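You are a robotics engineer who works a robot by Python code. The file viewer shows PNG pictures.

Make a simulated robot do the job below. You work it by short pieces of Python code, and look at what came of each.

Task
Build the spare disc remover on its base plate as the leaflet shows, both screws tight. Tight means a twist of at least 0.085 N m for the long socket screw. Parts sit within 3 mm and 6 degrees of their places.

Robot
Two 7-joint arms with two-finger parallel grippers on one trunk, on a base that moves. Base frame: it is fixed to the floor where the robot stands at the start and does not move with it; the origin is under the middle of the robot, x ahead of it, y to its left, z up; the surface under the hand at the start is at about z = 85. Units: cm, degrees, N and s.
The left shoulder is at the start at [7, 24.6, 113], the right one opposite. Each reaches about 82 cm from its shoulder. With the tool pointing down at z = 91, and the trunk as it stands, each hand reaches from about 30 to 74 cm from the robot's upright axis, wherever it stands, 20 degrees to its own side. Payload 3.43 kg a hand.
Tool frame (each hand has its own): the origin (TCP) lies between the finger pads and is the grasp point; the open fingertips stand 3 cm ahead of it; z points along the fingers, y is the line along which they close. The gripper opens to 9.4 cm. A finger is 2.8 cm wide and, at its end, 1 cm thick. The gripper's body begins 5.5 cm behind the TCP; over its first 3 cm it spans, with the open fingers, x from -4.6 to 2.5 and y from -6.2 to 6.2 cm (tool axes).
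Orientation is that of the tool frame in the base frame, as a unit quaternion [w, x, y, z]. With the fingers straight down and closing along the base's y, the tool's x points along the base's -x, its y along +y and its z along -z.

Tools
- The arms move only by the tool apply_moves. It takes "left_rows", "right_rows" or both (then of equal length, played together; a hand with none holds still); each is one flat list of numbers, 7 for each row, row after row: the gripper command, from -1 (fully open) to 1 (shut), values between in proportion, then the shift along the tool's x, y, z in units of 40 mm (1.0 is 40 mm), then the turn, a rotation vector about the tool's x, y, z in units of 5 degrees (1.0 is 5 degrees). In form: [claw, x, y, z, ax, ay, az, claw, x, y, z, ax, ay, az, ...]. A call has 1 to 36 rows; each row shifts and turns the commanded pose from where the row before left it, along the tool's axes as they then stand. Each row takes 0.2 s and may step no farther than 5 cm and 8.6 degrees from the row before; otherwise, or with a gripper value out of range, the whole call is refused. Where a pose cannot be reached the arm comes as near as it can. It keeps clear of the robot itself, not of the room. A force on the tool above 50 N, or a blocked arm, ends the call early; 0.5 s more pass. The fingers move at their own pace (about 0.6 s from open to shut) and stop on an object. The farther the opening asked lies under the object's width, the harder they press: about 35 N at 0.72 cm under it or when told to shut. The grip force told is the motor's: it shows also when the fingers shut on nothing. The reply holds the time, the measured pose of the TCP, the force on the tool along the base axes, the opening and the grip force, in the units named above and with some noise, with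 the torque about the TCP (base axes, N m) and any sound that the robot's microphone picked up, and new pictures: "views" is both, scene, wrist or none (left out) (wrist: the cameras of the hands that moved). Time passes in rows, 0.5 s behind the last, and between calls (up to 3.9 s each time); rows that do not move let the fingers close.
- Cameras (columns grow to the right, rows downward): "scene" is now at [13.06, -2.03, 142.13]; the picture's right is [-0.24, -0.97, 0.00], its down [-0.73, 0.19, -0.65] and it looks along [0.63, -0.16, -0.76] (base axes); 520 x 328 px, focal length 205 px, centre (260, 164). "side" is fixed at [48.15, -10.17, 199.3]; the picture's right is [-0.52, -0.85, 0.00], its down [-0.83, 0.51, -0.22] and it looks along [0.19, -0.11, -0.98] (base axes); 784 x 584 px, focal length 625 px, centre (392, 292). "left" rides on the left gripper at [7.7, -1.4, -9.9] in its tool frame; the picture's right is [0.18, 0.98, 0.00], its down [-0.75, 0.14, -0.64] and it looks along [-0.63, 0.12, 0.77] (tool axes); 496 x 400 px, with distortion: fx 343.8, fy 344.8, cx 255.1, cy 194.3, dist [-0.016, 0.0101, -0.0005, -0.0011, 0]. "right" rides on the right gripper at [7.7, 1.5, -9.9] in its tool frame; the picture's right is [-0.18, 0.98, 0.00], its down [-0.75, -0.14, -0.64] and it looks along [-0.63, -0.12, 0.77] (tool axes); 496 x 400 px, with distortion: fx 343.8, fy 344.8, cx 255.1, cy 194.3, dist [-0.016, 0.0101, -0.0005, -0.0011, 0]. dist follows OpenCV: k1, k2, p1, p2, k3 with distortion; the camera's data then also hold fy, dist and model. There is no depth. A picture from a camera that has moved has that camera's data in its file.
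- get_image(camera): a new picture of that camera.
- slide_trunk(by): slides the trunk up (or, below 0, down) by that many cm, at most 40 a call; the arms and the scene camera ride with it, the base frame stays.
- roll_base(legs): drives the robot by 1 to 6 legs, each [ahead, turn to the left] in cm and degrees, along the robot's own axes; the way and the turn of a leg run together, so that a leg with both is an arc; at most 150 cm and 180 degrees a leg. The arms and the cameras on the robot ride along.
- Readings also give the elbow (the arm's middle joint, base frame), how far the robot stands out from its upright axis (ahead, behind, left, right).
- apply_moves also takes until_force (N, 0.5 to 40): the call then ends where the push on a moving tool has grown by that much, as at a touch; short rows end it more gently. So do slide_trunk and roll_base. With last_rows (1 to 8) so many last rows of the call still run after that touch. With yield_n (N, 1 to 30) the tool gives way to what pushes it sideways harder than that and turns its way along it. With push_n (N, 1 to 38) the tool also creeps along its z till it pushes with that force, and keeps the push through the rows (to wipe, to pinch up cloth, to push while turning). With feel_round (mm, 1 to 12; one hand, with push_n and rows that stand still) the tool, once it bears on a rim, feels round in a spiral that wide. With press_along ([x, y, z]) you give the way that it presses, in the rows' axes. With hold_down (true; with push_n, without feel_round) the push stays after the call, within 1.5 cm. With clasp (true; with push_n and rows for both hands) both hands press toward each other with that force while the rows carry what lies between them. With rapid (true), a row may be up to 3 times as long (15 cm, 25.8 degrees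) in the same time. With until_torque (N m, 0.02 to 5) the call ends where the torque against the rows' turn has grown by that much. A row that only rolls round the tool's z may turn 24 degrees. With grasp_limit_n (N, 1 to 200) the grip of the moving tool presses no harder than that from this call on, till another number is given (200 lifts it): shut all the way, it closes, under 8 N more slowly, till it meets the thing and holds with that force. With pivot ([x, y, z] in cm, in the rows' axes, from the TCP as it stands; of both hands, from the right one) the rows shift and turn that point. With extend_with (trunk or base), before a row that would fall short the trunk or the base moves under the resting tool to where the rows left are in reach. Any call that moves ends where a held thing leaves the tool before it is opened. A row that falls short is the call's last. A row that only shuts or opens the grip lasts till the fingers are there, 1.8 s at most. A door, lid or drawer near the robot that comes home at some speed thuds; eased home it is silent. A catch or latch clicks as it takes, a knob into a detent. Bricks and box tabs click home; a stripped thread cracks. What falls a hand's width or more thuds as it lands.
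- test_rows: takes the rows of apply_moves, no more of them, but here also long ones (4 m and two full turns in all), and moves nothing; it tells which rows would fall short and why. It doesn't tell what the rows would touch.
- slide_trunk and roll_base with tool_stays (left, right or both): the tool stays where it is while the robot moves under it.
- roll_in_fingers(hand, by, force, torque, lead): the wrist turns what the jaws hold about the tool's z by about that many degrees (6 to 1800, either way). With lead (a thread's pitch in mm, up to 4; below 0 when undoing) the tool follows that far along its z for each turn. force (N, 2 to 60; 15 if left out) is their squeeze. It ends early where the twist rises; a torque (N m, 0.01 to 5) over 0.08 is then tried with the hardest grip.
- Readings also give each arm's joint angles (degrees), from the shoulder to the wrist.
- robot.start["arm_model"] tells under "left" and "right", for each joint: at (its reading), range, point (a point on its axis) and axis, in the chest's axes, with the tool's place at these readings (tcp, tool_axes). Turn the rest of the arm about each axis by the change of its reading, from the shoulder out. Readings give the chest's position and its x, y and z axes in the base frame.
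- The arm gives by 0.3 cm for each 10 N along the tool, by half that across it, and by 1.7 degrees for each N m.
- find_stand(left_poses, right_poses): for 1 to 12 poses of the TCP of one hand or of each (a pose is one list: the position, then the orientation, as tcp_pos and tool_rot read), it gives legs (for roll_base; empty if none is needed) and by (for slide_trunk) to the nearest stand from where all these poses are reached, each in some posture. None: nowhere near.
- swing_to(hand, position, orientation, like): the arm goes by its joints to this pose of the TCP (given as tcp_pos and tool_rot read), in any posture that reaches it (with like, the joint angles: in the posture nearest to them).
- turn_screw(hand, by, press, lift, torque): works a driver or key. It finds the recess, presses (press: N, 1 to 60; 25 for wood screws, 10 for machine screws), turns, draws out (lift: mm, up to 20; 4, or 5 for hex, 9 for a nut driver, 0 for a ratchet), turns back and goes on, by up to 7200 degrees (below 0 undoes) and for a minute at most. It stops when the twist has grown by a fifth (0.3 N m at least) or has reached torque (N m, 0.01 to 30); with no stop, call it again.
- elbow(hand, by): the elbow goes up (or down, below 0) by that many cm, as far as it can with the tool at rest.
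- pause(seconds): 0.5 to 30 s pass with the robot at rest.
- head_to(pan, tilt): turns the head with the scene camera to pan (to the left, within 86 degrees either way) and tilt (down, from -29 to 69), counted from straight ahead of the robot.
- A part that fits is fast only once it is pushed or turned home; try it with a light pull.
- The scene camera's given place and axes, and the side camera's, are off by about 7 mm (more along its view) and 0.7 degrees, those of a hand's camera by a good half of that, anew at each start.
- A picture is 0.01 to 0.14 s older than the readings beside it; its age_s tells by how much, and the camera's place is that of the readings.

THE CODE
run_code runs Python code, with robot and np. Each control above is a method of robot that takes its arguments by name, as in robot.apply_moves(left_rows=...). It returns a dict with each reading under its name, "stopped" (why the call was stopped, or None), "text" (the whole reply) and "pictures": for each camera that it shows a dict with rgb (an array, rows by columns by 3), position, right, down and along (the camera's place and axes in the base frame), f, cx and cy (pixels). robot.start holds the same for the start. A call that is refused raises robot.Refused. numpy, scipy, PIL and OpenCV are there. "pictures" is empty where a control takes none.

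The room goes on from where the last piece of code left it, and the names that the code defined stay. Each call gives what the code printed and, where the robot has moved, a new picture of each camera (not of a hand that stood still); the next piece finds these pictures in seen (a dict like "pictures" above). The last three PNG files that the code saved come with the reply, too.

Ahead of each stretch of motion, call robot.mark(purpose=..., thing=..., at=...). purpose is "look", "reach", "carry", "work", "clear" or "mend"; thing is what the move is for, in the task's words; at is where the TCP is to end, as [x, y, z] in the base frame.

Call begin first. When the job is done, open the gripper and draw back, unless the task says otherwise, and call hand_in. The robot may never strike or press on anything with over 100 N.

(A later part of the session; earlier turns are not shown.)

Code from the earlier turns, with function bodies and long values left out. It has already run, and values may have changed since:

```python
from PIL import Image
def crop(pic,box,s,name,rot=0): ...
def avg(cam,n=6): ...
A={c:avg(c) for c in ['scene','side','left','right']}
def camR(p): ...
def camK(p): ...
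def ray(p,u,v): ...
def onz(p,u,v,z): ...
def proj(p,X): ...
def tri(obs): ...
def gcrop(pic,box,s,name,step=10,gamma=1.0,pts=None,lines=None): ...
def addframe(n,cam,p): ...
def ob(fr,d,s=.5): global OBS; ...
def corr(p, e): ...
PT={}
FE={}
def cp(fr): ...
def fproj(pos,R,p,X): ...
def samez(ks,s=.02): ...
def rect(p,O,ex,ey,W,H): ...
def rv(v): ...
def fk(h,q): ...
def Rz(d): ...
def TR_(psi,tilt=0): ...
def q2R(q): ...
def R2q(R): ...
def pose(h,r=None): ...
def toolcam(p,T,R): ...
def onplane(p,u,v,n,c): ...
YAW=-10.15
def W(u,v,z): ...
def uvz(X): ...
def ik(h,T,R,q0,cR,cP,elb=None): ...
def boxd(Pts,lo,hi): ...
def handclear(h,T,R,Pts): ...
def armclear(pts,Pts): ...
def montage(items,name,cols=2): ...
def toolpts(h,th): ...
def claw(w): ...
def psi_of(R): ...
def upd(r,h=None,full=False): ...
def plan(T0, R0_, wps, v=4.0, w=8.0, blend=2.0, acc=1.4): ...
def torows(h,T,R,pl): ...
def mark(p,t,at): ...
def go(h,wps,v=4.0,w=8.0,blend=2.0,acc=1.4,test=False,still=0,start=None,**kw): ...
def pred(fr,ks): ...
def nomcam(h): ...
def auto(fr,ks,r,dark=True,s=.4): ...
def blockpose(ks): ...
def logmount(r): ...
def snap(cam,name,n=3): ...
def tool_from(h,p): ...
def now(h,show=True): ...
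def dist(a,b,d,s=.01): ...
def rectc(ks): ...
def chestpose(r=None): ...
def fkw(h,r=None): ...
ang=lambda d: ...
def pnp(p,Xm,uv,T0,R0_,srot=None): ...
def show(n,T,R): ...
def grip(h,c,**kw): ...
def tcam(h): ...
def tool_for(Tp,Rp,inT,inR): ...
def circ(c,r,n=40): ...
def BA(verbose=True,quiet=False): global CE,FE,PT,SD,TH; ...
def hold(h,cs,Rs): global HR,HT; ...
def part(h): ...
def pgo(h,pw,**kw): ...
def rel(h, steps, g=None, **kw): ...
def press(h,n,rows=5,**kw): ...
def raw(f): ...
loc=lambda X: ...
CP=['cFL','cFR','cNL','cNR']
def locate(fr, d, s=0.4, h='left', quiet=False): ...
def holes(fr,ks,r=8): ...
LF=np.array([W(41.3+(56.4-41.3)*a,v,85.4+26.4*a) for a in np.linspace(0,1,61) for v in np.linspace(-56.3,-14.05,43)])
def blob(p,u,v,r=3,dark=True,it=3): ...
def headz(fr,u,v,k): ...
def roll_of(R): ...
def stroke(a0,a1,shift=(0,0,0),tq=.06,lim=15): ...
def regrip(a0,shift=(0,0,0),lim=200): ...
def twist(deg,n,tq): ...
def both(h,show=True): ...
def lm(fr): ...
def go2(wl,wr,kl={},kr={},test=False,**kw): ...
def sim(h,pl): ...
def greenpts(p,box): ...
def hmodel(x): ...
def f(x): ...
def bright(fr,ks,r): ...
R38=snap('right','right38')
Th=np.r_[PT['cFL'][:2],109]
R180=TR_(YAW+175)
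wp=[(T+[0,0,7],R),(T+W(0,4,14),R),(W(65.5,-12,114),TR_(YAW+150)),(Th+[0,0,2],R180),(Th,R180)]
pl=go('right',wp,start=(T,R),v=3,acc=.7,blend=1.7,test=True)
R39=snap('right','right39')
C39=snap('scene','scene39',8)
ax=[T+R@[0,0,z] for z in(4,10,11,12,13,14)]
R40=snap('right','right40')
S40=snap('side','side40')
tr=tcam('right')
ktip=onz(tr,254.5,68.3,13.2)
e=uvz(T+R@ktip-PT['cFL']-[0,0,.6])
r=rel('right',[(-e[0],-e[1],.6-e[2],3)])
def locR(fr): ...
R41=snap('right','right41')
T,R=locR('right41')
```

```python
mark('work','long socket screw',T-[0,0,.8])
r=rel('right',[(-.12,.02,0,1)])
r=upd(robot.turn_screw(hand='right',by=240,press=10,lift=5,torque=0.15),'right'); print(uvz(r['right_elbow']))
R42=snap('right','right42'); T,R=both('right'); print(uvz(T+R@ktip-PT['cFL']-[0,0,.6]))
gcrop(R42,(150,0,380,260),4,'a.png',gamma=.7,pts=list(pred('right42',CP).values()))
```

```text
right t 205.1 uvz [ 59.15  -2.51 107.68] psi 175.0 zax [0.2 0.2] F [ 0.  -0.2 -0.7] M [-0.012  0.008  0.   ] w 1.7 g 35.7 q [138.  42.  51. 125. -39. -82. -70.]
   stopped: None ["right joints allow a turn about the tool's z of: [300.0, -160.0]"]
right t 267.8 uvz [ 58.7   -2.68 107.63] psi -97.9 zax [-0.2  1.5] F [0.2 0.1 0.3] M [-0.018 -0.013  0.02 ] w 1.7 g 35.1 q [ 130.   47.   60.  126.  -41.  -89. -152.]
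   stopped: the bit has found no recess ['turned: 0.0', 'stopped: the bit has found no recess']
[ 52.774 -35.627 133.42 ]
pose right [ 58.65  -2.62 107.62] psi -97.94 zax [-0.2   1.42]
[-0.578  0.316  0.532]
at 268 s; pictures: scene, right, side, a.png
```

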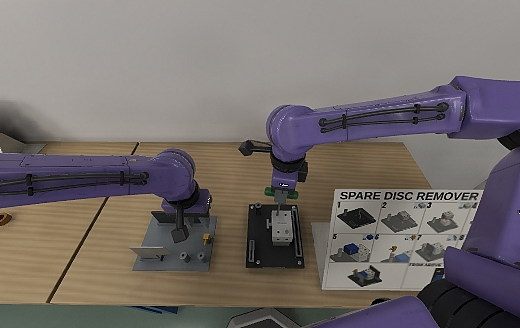

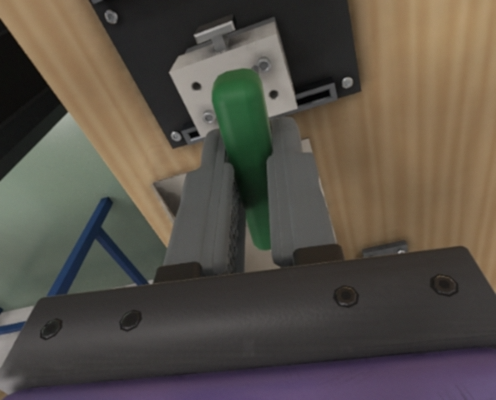

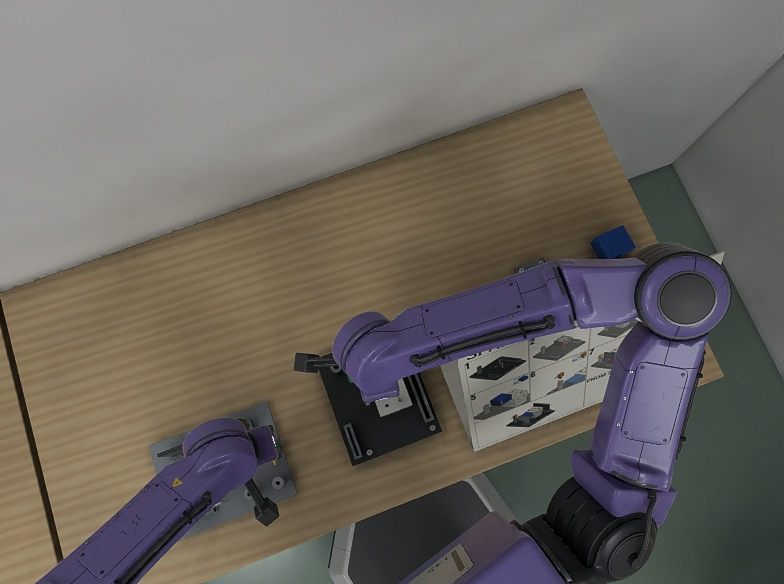

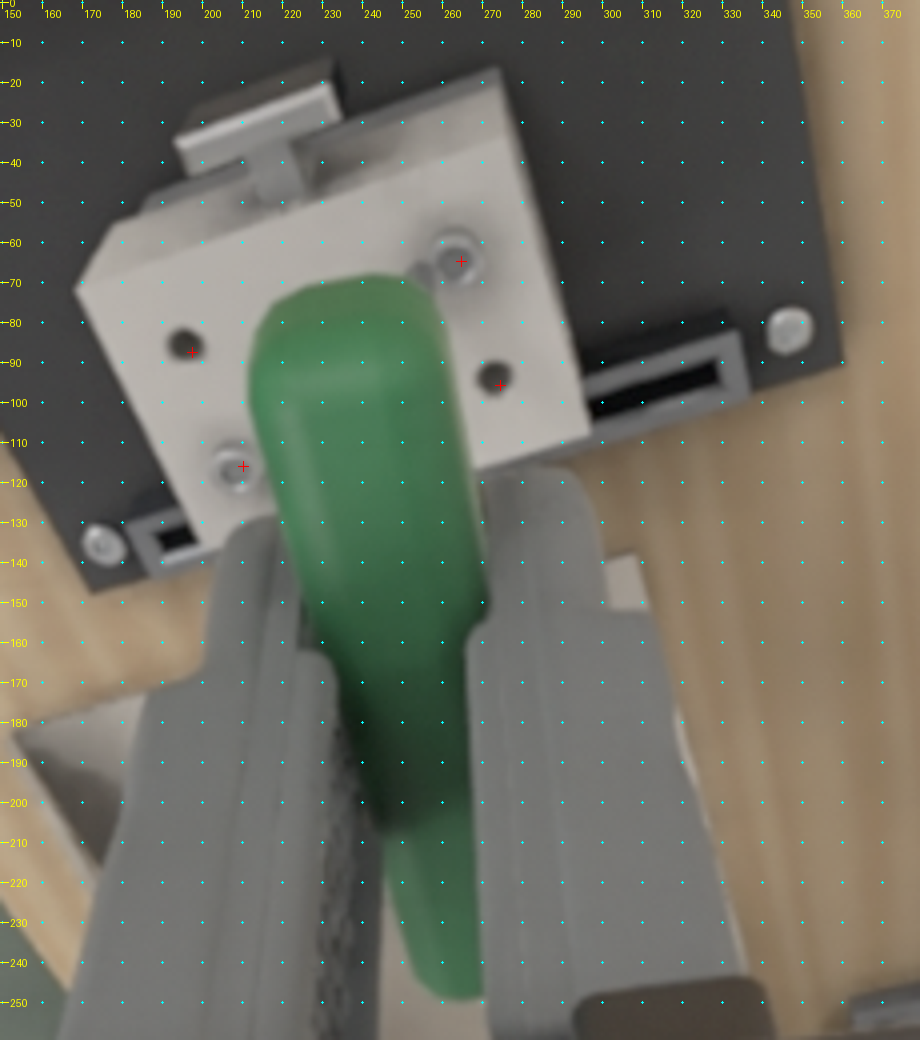

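```python
T,R=locate('right42',holes('right42',['cFR','cNL'],7)|bright('right42',['sNR','sFR'],8)); print(uvz(T+R@ktip-PT['cFL']-[0,0,.6]))
C42=snap('scene','scene42',10); S42=snap('side','side42')
d=holes('scene42',['cFR','cNL'],2.2); off=np.mean([d[k]-[0,.4]-pred('scene42',[k])[k] for k in d],0); print(off)
ax=[T+R@[0,0,z] for z in(4,6,8,10,11,12,13,14)]
gcrop(C42,(260,190,295,225),26,'b.png',gamma=.7,pts=list(proj(cp('scene42'),ax)+off))
locate('left34',holes('left34',['post'],14)|bright('left34',['sFL'],12)|bright('left34',['sNL'],6))
locate('left32',holes('left32',['cFR'],12)|holes('left32',['cNL'],8)|bright('left32',['sFL'],11))
def top(fr,k,z=.6,half=.9,n=400):
    a=rect(cp(fr),PT[k]+[0,0,z]+W(half,half,0),W(0,-2*half/n,0),W(-2*half/n,0,0),n,n).astype(float)
    return np.clip((a-a.min())/(a.max()-a.min())*255,0,255).astype(np.uint8)
Image.fromarray(np.vstack([np.hstack([top('left34','cFL'),top('right40','cFL'),top('right42','cFL')]),np.hstack([top('left32','cNR'),top('left31','cNR'),top('right42','cNR')])])).save('a.png')
gcrop(R42,(240,50,280,90),24,'c.png',gamma=.9,pts=proj(cp('right42'),[T+R@ktip]))
```

```text
located [ 58.64   -2.683 107.617] psi -97.95 zax [-0.18  1.2 ] rms 0.33
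[-0.58   0.202  0.526]
[ 0.18  -0.332]
located [59.086 -2.603 96.552] psi 151.84 zax [0.05 0.54] rms 0.19
located [59.281 -2.784 96.726] psi 124.95 zax [ 0.17 -0.03] rms 0.29
at 268 s; pictures: b.png, a.png, c.png
```

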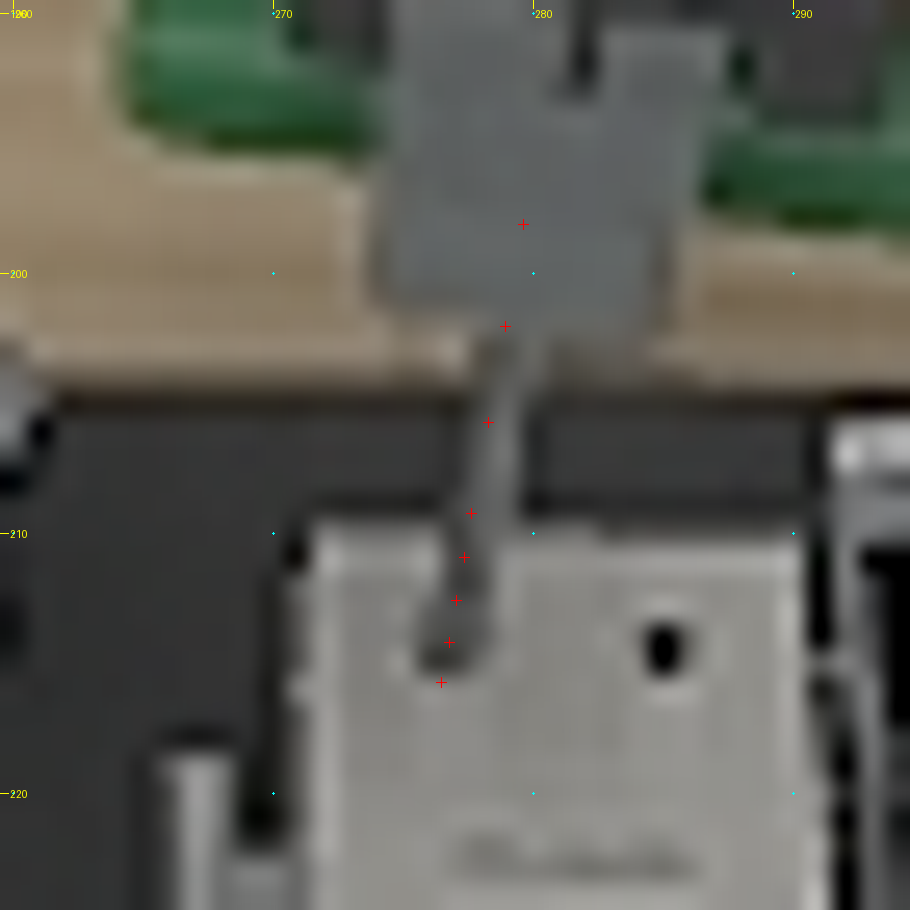

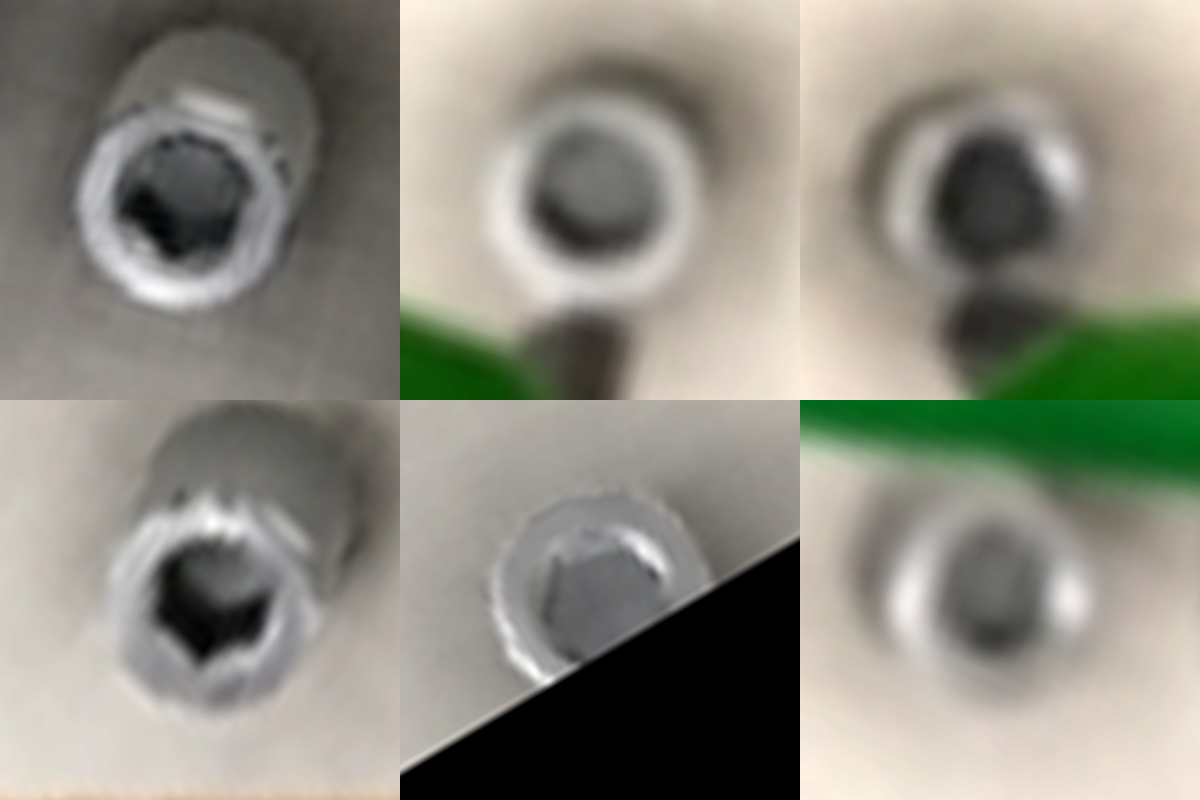

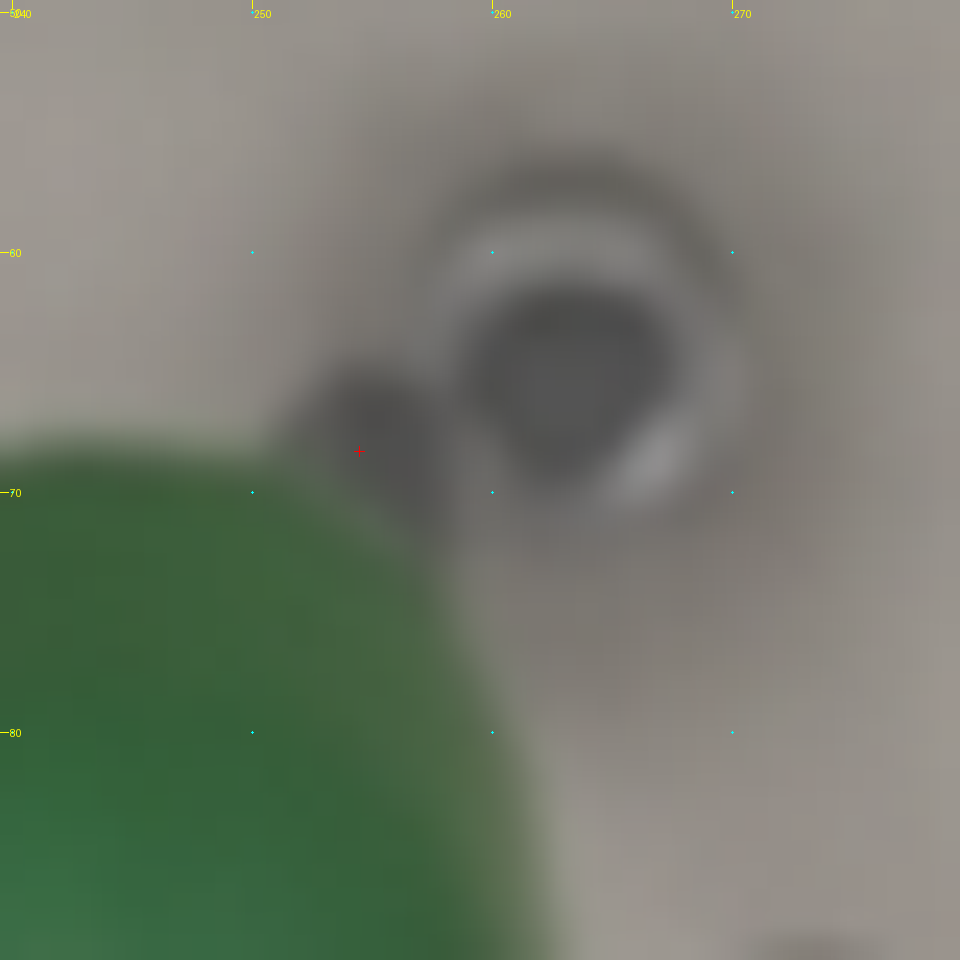

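```python
ktip=onz(tr,254.5,68.3,13.3); HF=PT['cFL']+[0,0,.6]; HN=PT['cNR']+[0,0,.6]
Rn=TR_(psi_of(R)); Tn=HF+[0,0,.3]-Rn@ktip
mark('mend','long socket screw',Tn-[0,0,.6])
r=go('right',[(Tn,Rn)],start=(T,R),v=.3,w=.8,acc=.25,views='none')
def locK(fr):
    ks=[k for k in('cFR','cNL') if not(205<pred(fr,[k])[k][0]<268 and pred(fr,[k])[k][1]>62) and pred(fr,[k])[k][1]<112]
    k2=[k for k,(u,v) in pred(fr,['sNR','sFR','sNL','sFL']).items() if 10<u<486 and 10<v<225 and not(165<u<330 and v>105) and not(200<u<275 and v>58)]
    T,R=locate(fr,holes(fr,ks,7)|bright(fr,k2,8)); print(ks,k2); return T,R
R43=snap('right','right43'); T,R=locK('right43'); e=uvz(T+R@ktip-HF); print(e)
gcrop(R43,(235,45,280,90),20,'c.png',gamma=.9,pts=proj(cp('right43'),[T+R@ktip,HF]))
```

```text
right t 268.9 uvz [ 59.15  -2.59 107.4 ] psi -98.0 zax [-0.2  0.5] F [ 0.6  0.  -0.3] M [-0.004  0.02  -0.03 ] w 1.7 g 34.8 q [ 130.   46.   59.  125.  -41.  -89. -152.]
   stopped: None ["right joints allow a turn about the tool's z of: [360.0, -70.0]"]
located [ 59.165  -2.686 107.504] psi -98.02 zax [-0.2   0.38] rms 0.22
['cNL'] ['sFR', 'sNL']
[-0.072 -0.023  0.311]
at 269 s; pictures: scene, right, side, c.png
```

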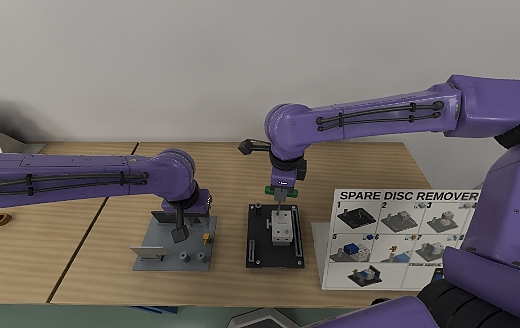

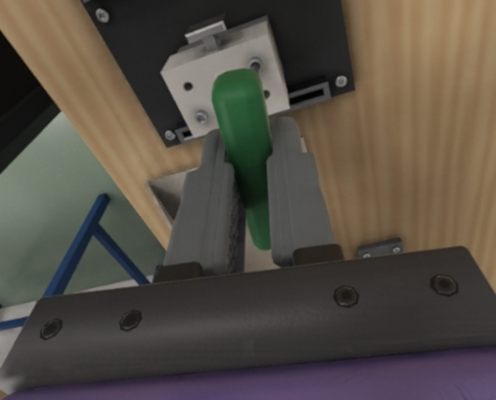

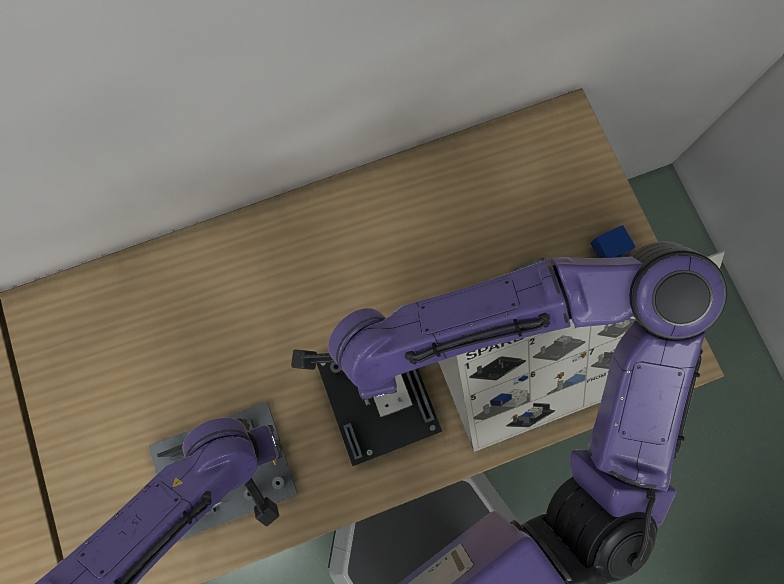

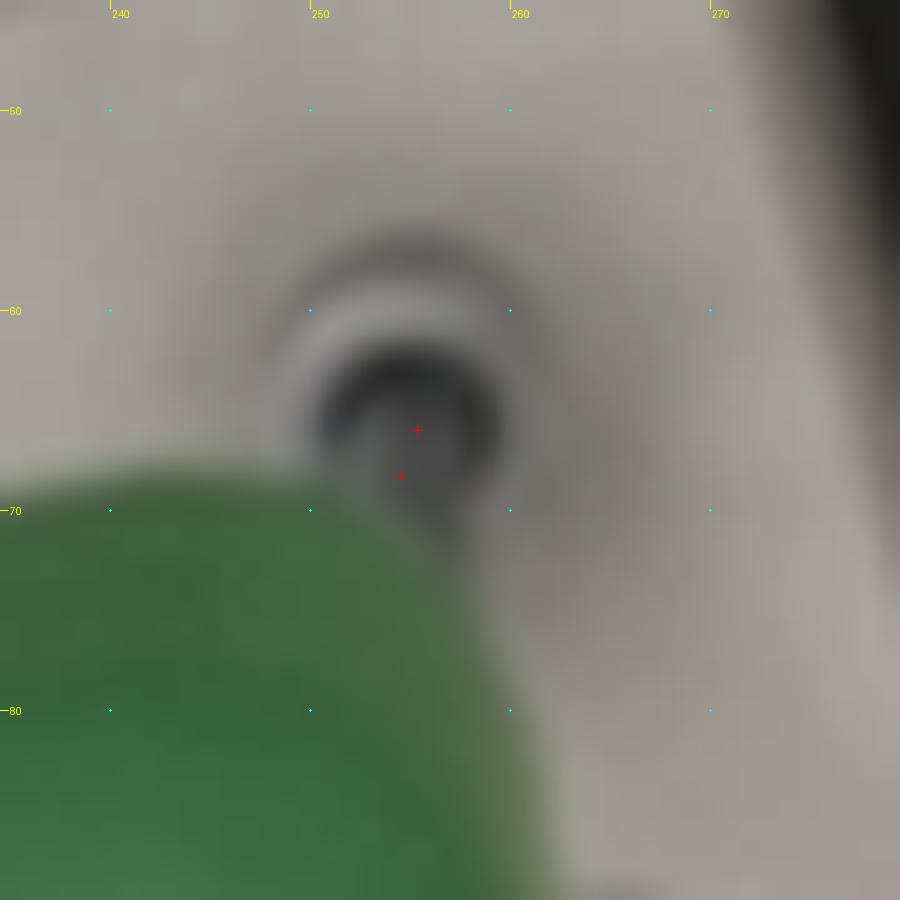

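```python
r=rel('right',[(.04,.03,-.06,1),(0,0,-.96,12)],until_force=5)
R44=snap('right','right44'); T,R=locK('right44'); e=uvz(T+R@ktip-HF); print(e)
gcrop(R44,(235,45,280,90),20,'c.png',gamma=.9,pts=proj(cp('right44'),[T+R@ktip,HF]))
```

```text
right t 270.3 uvz [ 59.2   -2.58 107.38] psi -97.8 zax [-0.3  0.5] F [-1.3 -0.3  1.7] M [-0.013  0.018  0.   ] w 1.7 g 34.7 q [ 130.   46.   59.  125.  -41.  -89. -152.]
   stopped: stopped in row 5 (right hand): the force on the tool changed by as much as was asked; the commanded pose now lies on the row's line, as far along as the tool got ["right joints allow a turn about the tool's z of: [360.0, -70.0]", "stopped in row 5 (right hand): the force on the tool changed by as much as was asked; the commanded pose now lies on the row's line, as far along as the tool got"]
located [ 59.21   -2.693 107.495] psi -98.00 zax [-0.27  0.33] rms 0.28
['cNL'] ['sFR', 'sNL']
[-0.041 -0.041  0.301]
at 270 s; pictures: scene, side, c.png
```

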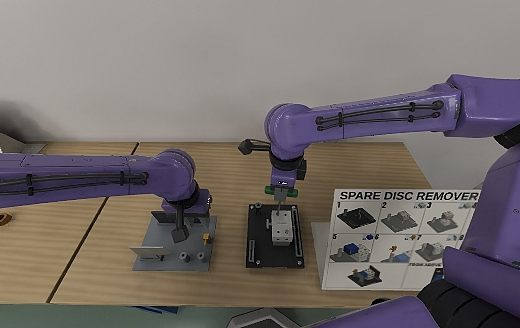

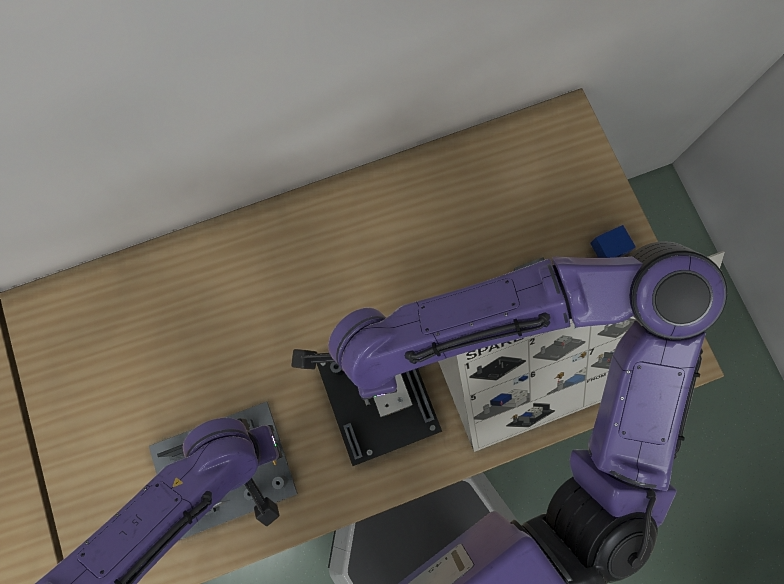

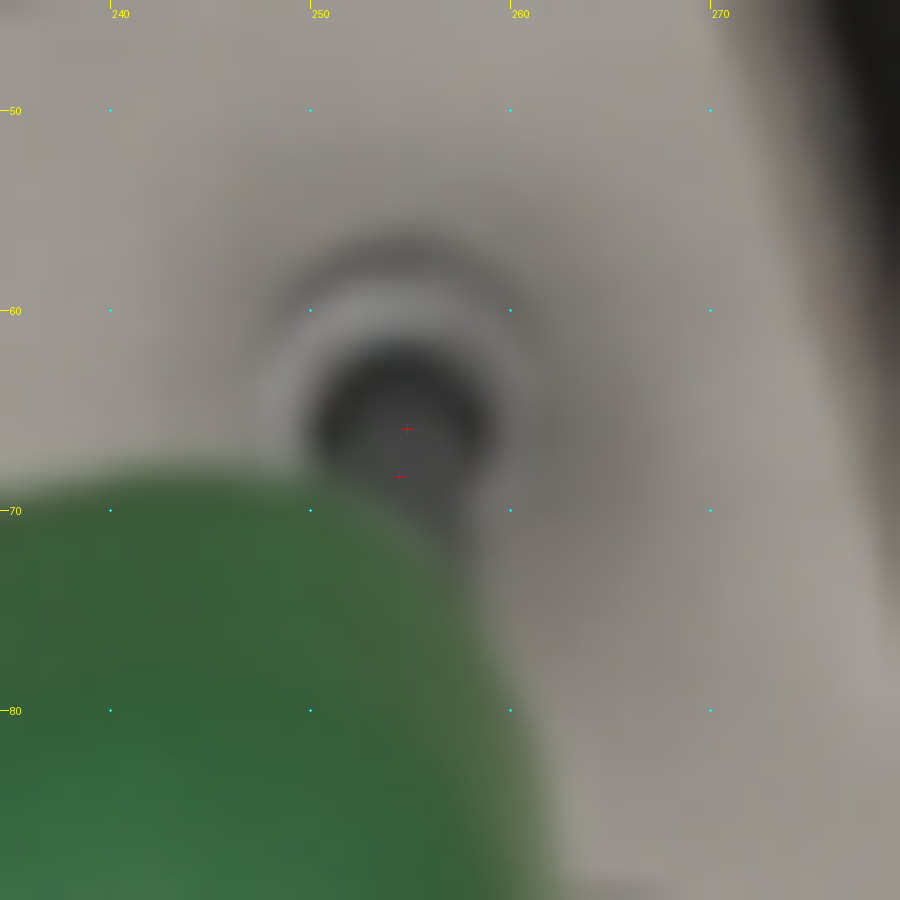

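```python
ktip=onz(tr,254.5,68.2,13.58); e=uvz(T+R@ktip-HF); print(ktip,e)
r=rel('right',[(0,0,.12,1),(-e[0]*.5,-e[1],0,1)])
r=rel('right',[(0,0,-.8,10)],until_force=5)
R45=snap('right','right45'); T,R=locK('right45'); e=uvz(T+R@ktip-HF); print(e)
gcrop(R45,(235,45,280,90),20,'c.png',gamma=.9,pts=proj(cp('right45'),[T+R@ktip,HF]))
```

```text
[-0.122 -0.024 13.58 ] [-0.072 -0.129  0.021]
right t 271.0 uvz [ 59.34  -2.37 107.7 ] psi -98.0 zax [-0.3  0.6] F [ 0.3 -0.8 -0.9] M [ 0.019 -0.047  0.   ] w 1.7 g 34.5 q [ 130.   46.   59.  125.  -41.  -89. -152.]
   stopped: None ["right joints allow a turn about the tool's z of: [360.0, -70.0]"]
right t 273.0 uvz [ 59.45  -2.48 107.39] psi -98.1 zax [-0.5  0.6] F [-0.7  0.2  0.9] M [0.071 0.002 0.02 ] w 1.7 g 34.9 q [ 130.   46.   59.  125.  -41.  -89. -152.]
   stopped: stopped in row 7 (right hand): the force on the tool changed by as much as was asked; the commanded pose now lies on the row's line, as far along as the tool got ["right joints allow a turn about the tool's z of: [360.0, -70.0]", "stopped in row 7 (right hand): the force on the tool changed by as much as was asked; the commanded pose now lies on the row's line, as far along as the tool got"]
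located [ 59.306  -2.547 107.45 ] psi -97.97 zax [-0.41  0.41] rms 0.37
['cNL'] ['sFR', 'sNL']
[-0.01   0.036 -0.023]
at 273 s; pictures: scene, side, c.png
```

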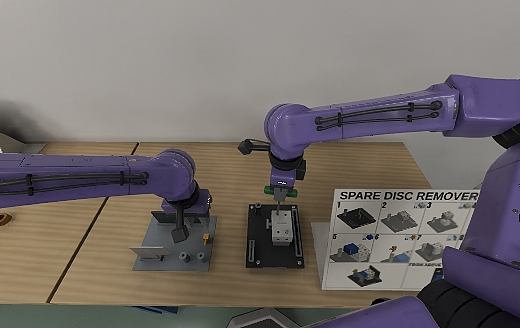

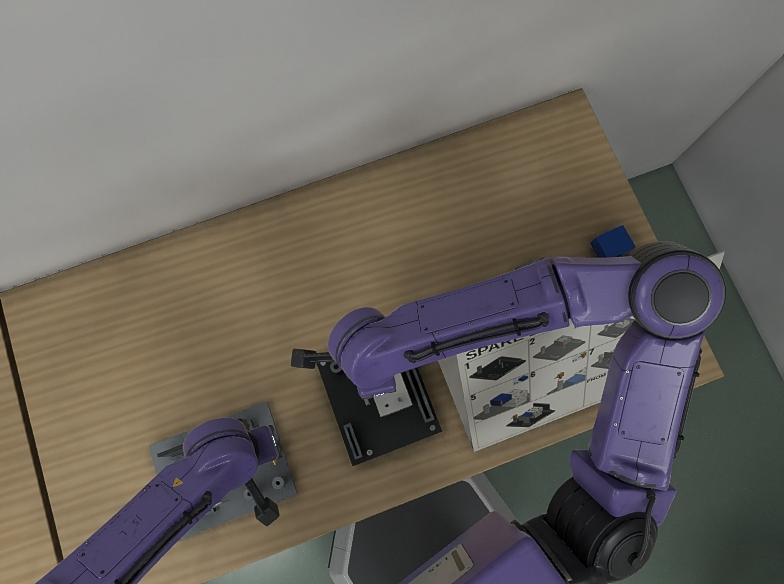

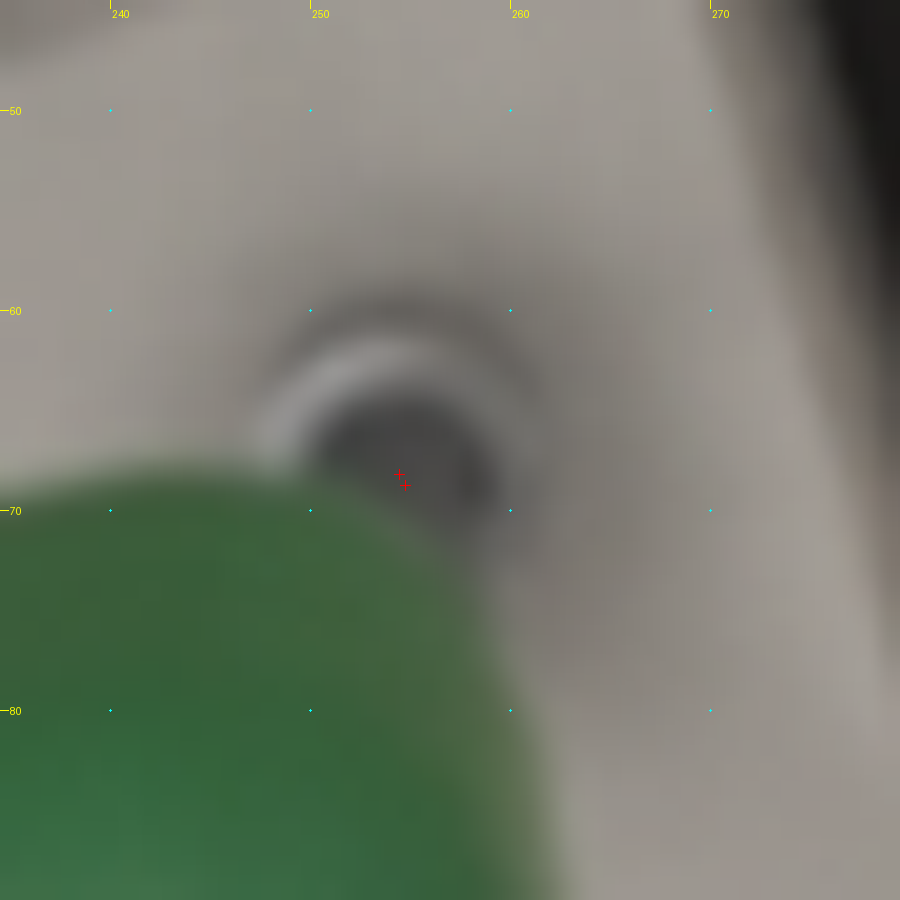

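```python
def keyturn(deg,step,push=6,tq=.15):
    R=both('right',False)[1]; n=int(round(deg/step)); a=R.T@np.array([0,0,-1.])*step/5
    r=upd(robot.apply_moves(right_rows=[1.,0,0,0]*0+[float(x) for x in([1,0,0,0]+list(a))*n],pivot=[float(x) for x in ktip],push_n=push,until_torque=tq,views='none'),'right')
    print('tip rel head z',np.round((pose('right')[0]+pose('right')[1]@ktip)[2]-HF[2],2),'elbow',r['right_elbow'][2]); return r
mark('work','long socket screw',T-[0,0,.3])
r=keyturn(72,4)
R46=snap('right','right46'); T,R=locK('right46'); e=uvz(T+R@ktip-HF); print(e)
gcrop(R46,(235,45,280,90),20,'c.png',gamma=.9,pts=proj(cp('right46'),[T+R@ktip,HF]))
```

```text
right t 276.3 uvz [ 59.31  -2.38 107.17] psi -147.0 zax [0.3 0.1] F [-0.9  0.4  0.9] M [-0.01   0.171  0.   ] w 1.7 g 34.7 q [ 140.   40.   48.  125.  -39.  -79. -110.]
   stopped: stopped in row 14 (right hand): the torque grew by the amount asked; the commanded pose is now the measured one ["right joints allow a turn about the tool's z of: [340.0, -120.0]", 'stopped in row 14 (right hand): the torque grew by the amount asked; the commanded pose is now the measured one']
tip rel head z -0.3 elbow 137.94
located [ 59.257  -2.561 107.141] psi -146.98 zax [0.21 0.1 ] rms 0.26
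['cFR'] ['sNL']
[ 0.013  0.02  -0.333]
at 276 s; pictures: scene, right, side, c.png
```

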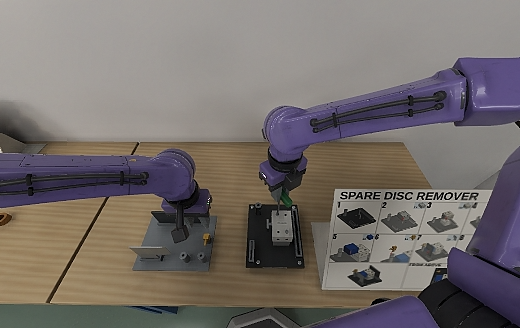

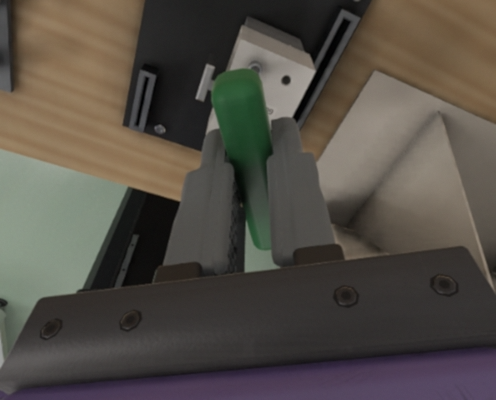

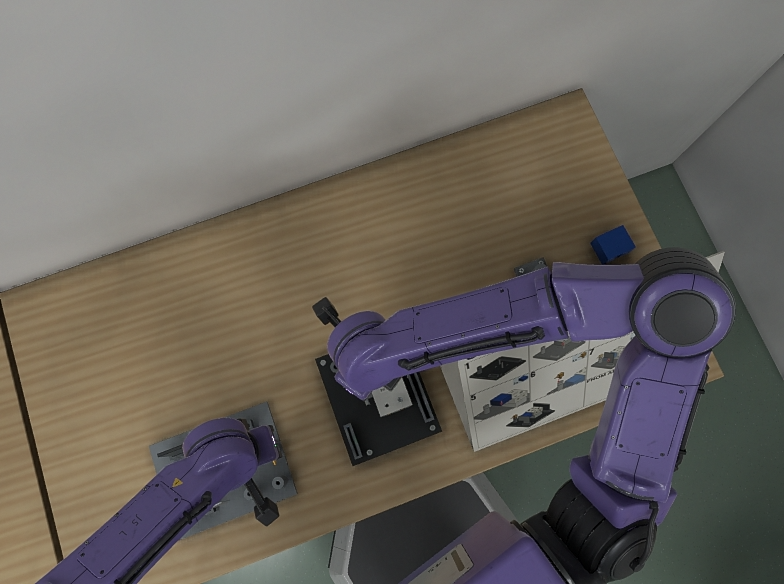

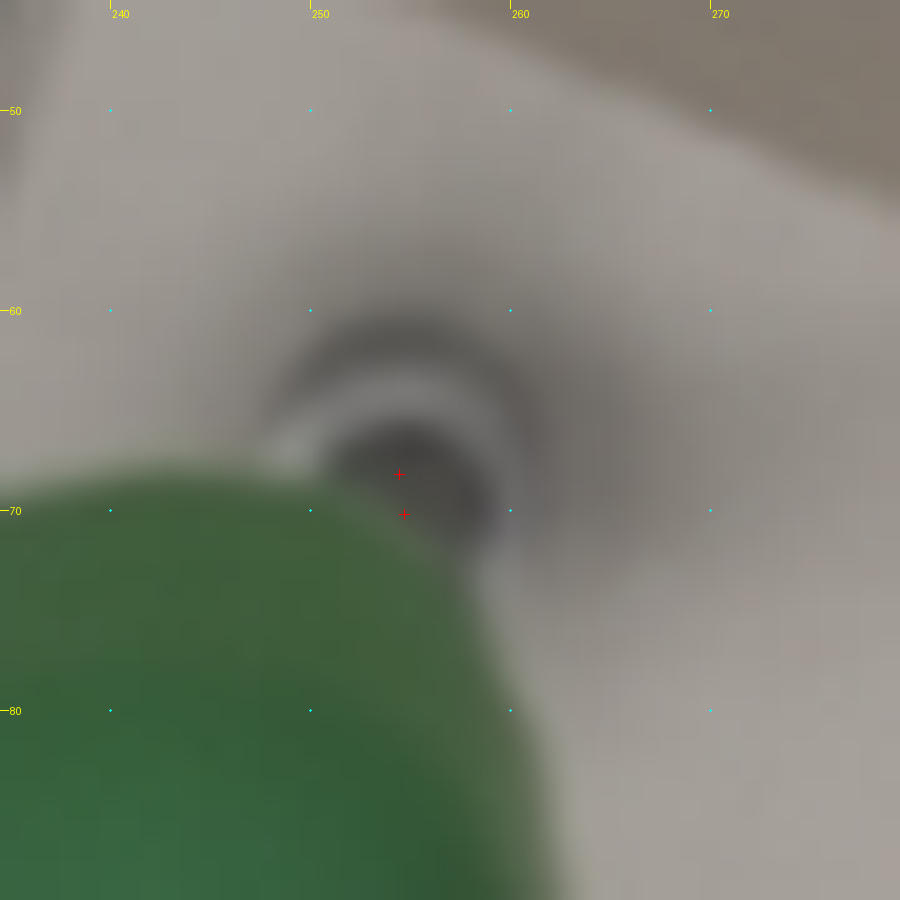

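```python
r=keyturn(10,.5,push=5,tq=.14)
```

```text
right t 278.5 uvz [ 59.25  -2.34 107.17] psi -150.0 zax [ 0.7 -0.1] F [-0.3 -0.9  0.2] M [0.065 0.032 0.11 ] w 1.7 g 34.9 q [ 141.   39.   48.  125.  -39.  -78. -107.]
   stopped: stopped in row 9 (right hand): the torque grew by the amount asked; the commanded pose is now the measured one ["right joints allow a turn about the tool's z of: [340.0, -120.0]", 'stopped in row 9 (right hand): the torque grew by the amount asked; the commanded pose is now the measured one']
tip rel head z -0.3 elbow 138.13
at 278 s; pictures: scene, right, side
```

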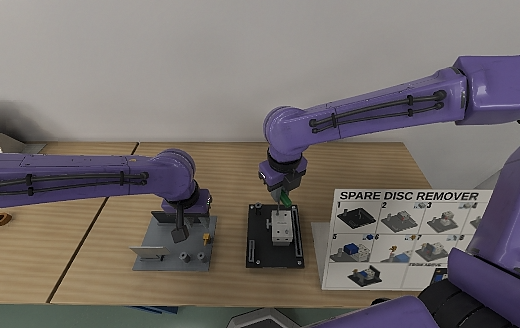

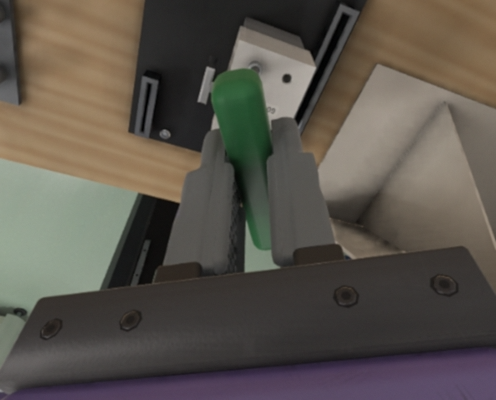

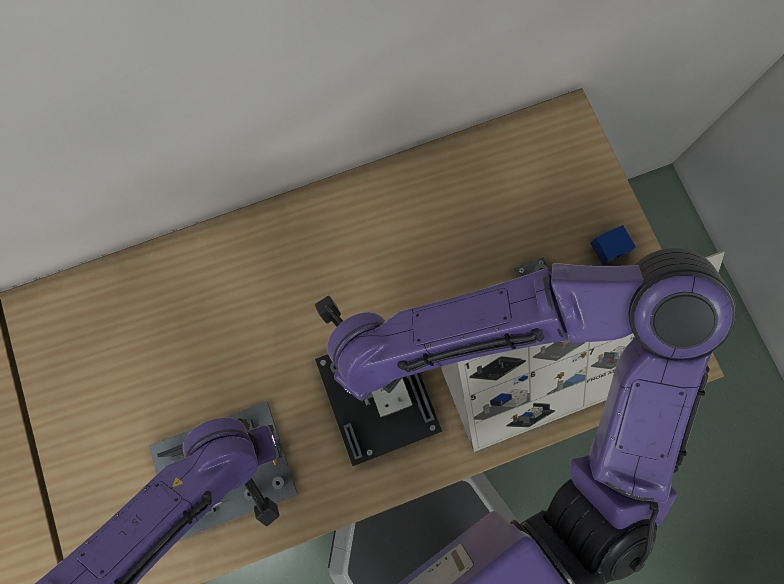

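```python
R47=snap('right','right47'); T,R=locK('right47')
kax=ktip-[0,0,1.6]; kax/=np.linalg.norm(kax); KR=rv(np.cross(kax,[0,0,1.]))   # turns the key axis onto tool z
Rn=TR_(psi_of(R)+1.5)@KR; Tn=HN+[0,0,.35]-Rn@ktip
R1=Rz(1.5)@R
mark('carry','hex key',Tn-[0,0,.65])
r=go('right',[(T+[0,0,.9],R1),(T+[0,0,1.7],R1),(Tn+[0,0,.9],Rn),(Tn,Rn)],start=(T,R),v=1.2,acc=.25,blend=.6,still=1,views='none')
R48=snap('right','right48'); T,R=locK('right48'); e=uvz(T+R@ktip-HN); print(e)
gcrop(R48,(200,0,300,100),10,'c.png',gamma=.9,pts=proj(cp('right48'),[T+R@ktip,HN]))
```

```text
located [ 59.185  -2.487 107.156] psi -150.02 zax [ 0.55 -0.19] rms 0.32
['cFR'] ['sNL']
right t 281.3 uvz [ 54.19  -4.93 107.93] psi -148.4 zax [0.4 0.2] F [ 0.3 -0.4 -0.3] M [-0.01  -0.002 -0.02 ] w 1.7 g 34.8 q [ 148.   45.   46.  137.  -38.  -79. -104.]
   stopped: None ["right joints allow a turn about the tool's z of: [300.0, -130.0]"]
located [ 54.207  -5.208 108.4  ] psi -149.09 zax [ 0.55 -0.05] rms 2.60
['cFR', 'cNL'] ['sNL']
[ 0.247 -0.277  0.928]
at 281 s; pictures: scene, right, side, c.png
```

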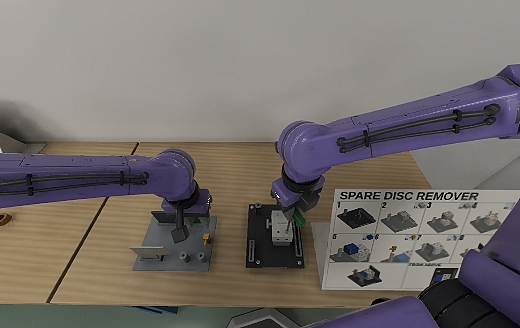

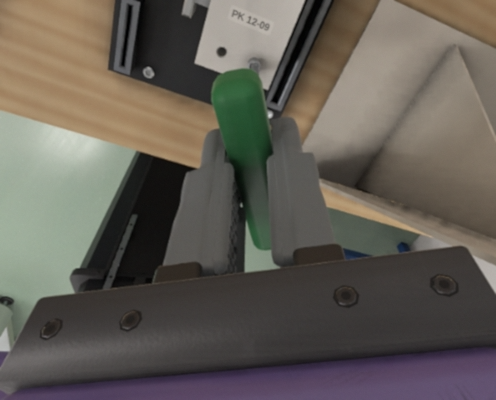

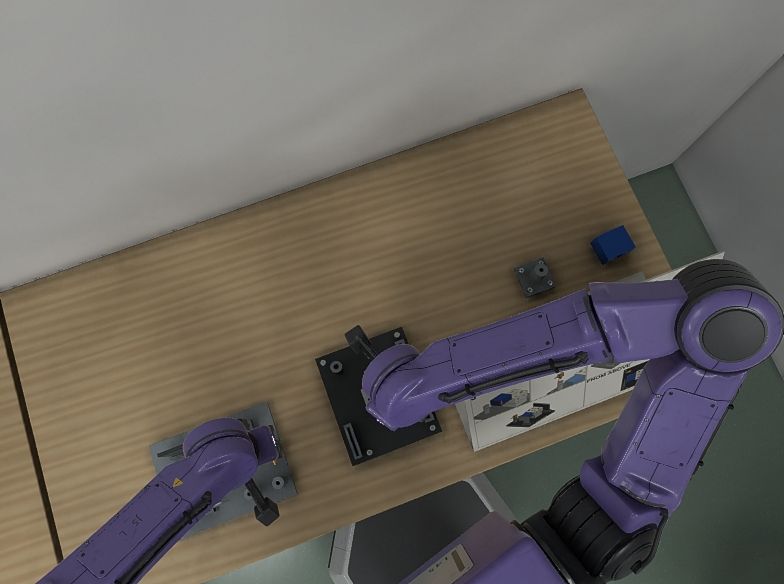

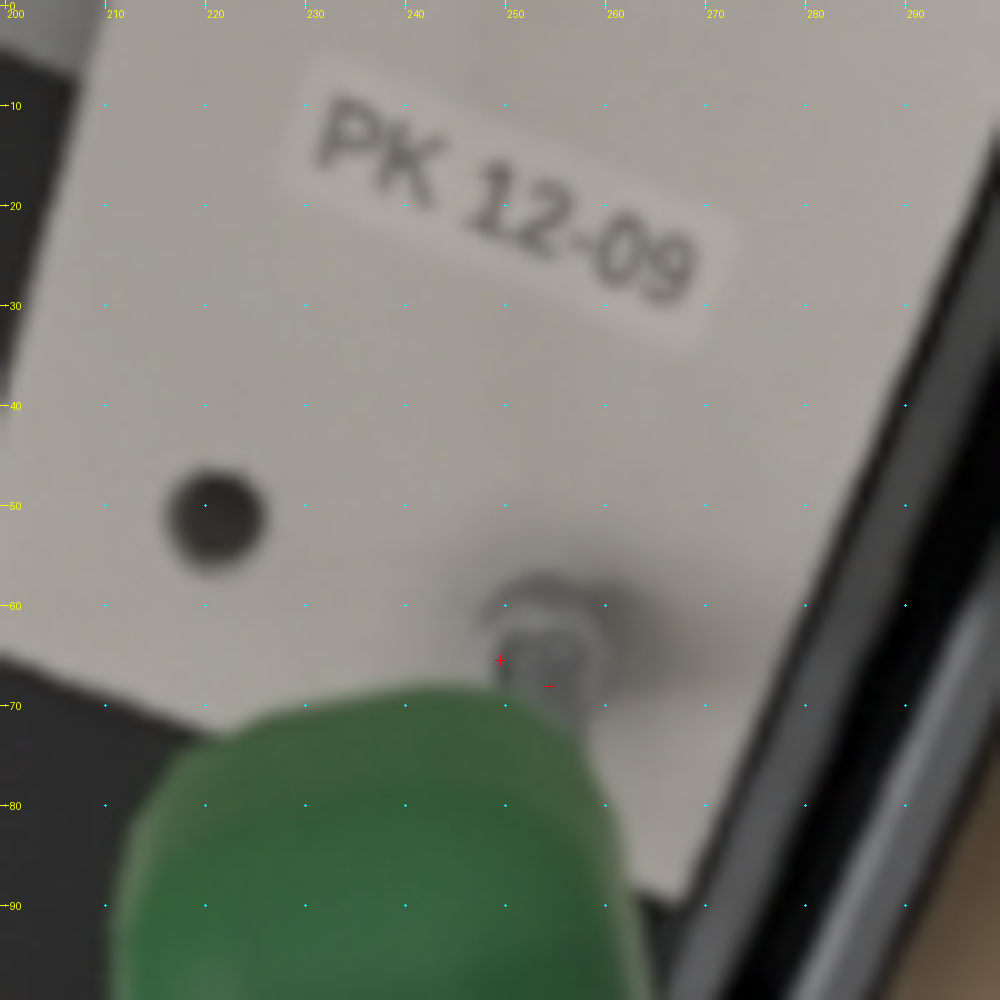

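```python
def locN(fr): return locate(fr,holes(fr,['cNL'],7)|bright(fr,['sNL'],8))
FE.pop('right48'); T,R=locN('right48'); e=uvz(T+R@ktip-HN); print(e)
assert np.hypot(*e[:2])<.15
r=rel('right',[(-e[0]*.7,-e[1]*.7,-.15,1),(0,0,-.8,10)],until_force=5)
R49=snap('right','right49'); T,R=locN('right49'); e=uvz(T+R@ktip-HN); print(e)
gcrop(R49,(235,45,280,90),20,'c.png',gamma=.9,pts=proj(cp('right49'),[T+R@ktip,HN]))
```

```text
located [ 54.047  -4.981 107.927] psi -148.52 zax [0.52 0.06] rms 0.20
[ 0.081 -0.026  0.455]
right t 283.3 uvz [ 54.05  -4.73 107.33] psi -148.4 zax [0.4 0. ] F [ 0.2 -0.3 -0.4] M [-0.063  0.009 -0.03 ] w 1.7 g 35.2 q [ 148.   45.   46.  137.  -39.  -78. -104.]
   stopped: stopped in row 8 (right hand): the force on the tool changed by as much as was asked; the commanded pose now lies on the row's line, as far along as the tool got ["right joints allow a turn about the tool's z of: [300.0, -130.0]", "stopped in row 8 (right hand): the force on the tool changed by as much as was asked; the commanded pose now lies on the row's line, as far along as the tool got"]
located [ 54.032  -4.924 107.41 ] psi -148.53 zax [0.41 0.01] rms 0.16
[ 0.039  0.021 -0.062]
at 283 s; pictures: scene, right, side, c.png
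```

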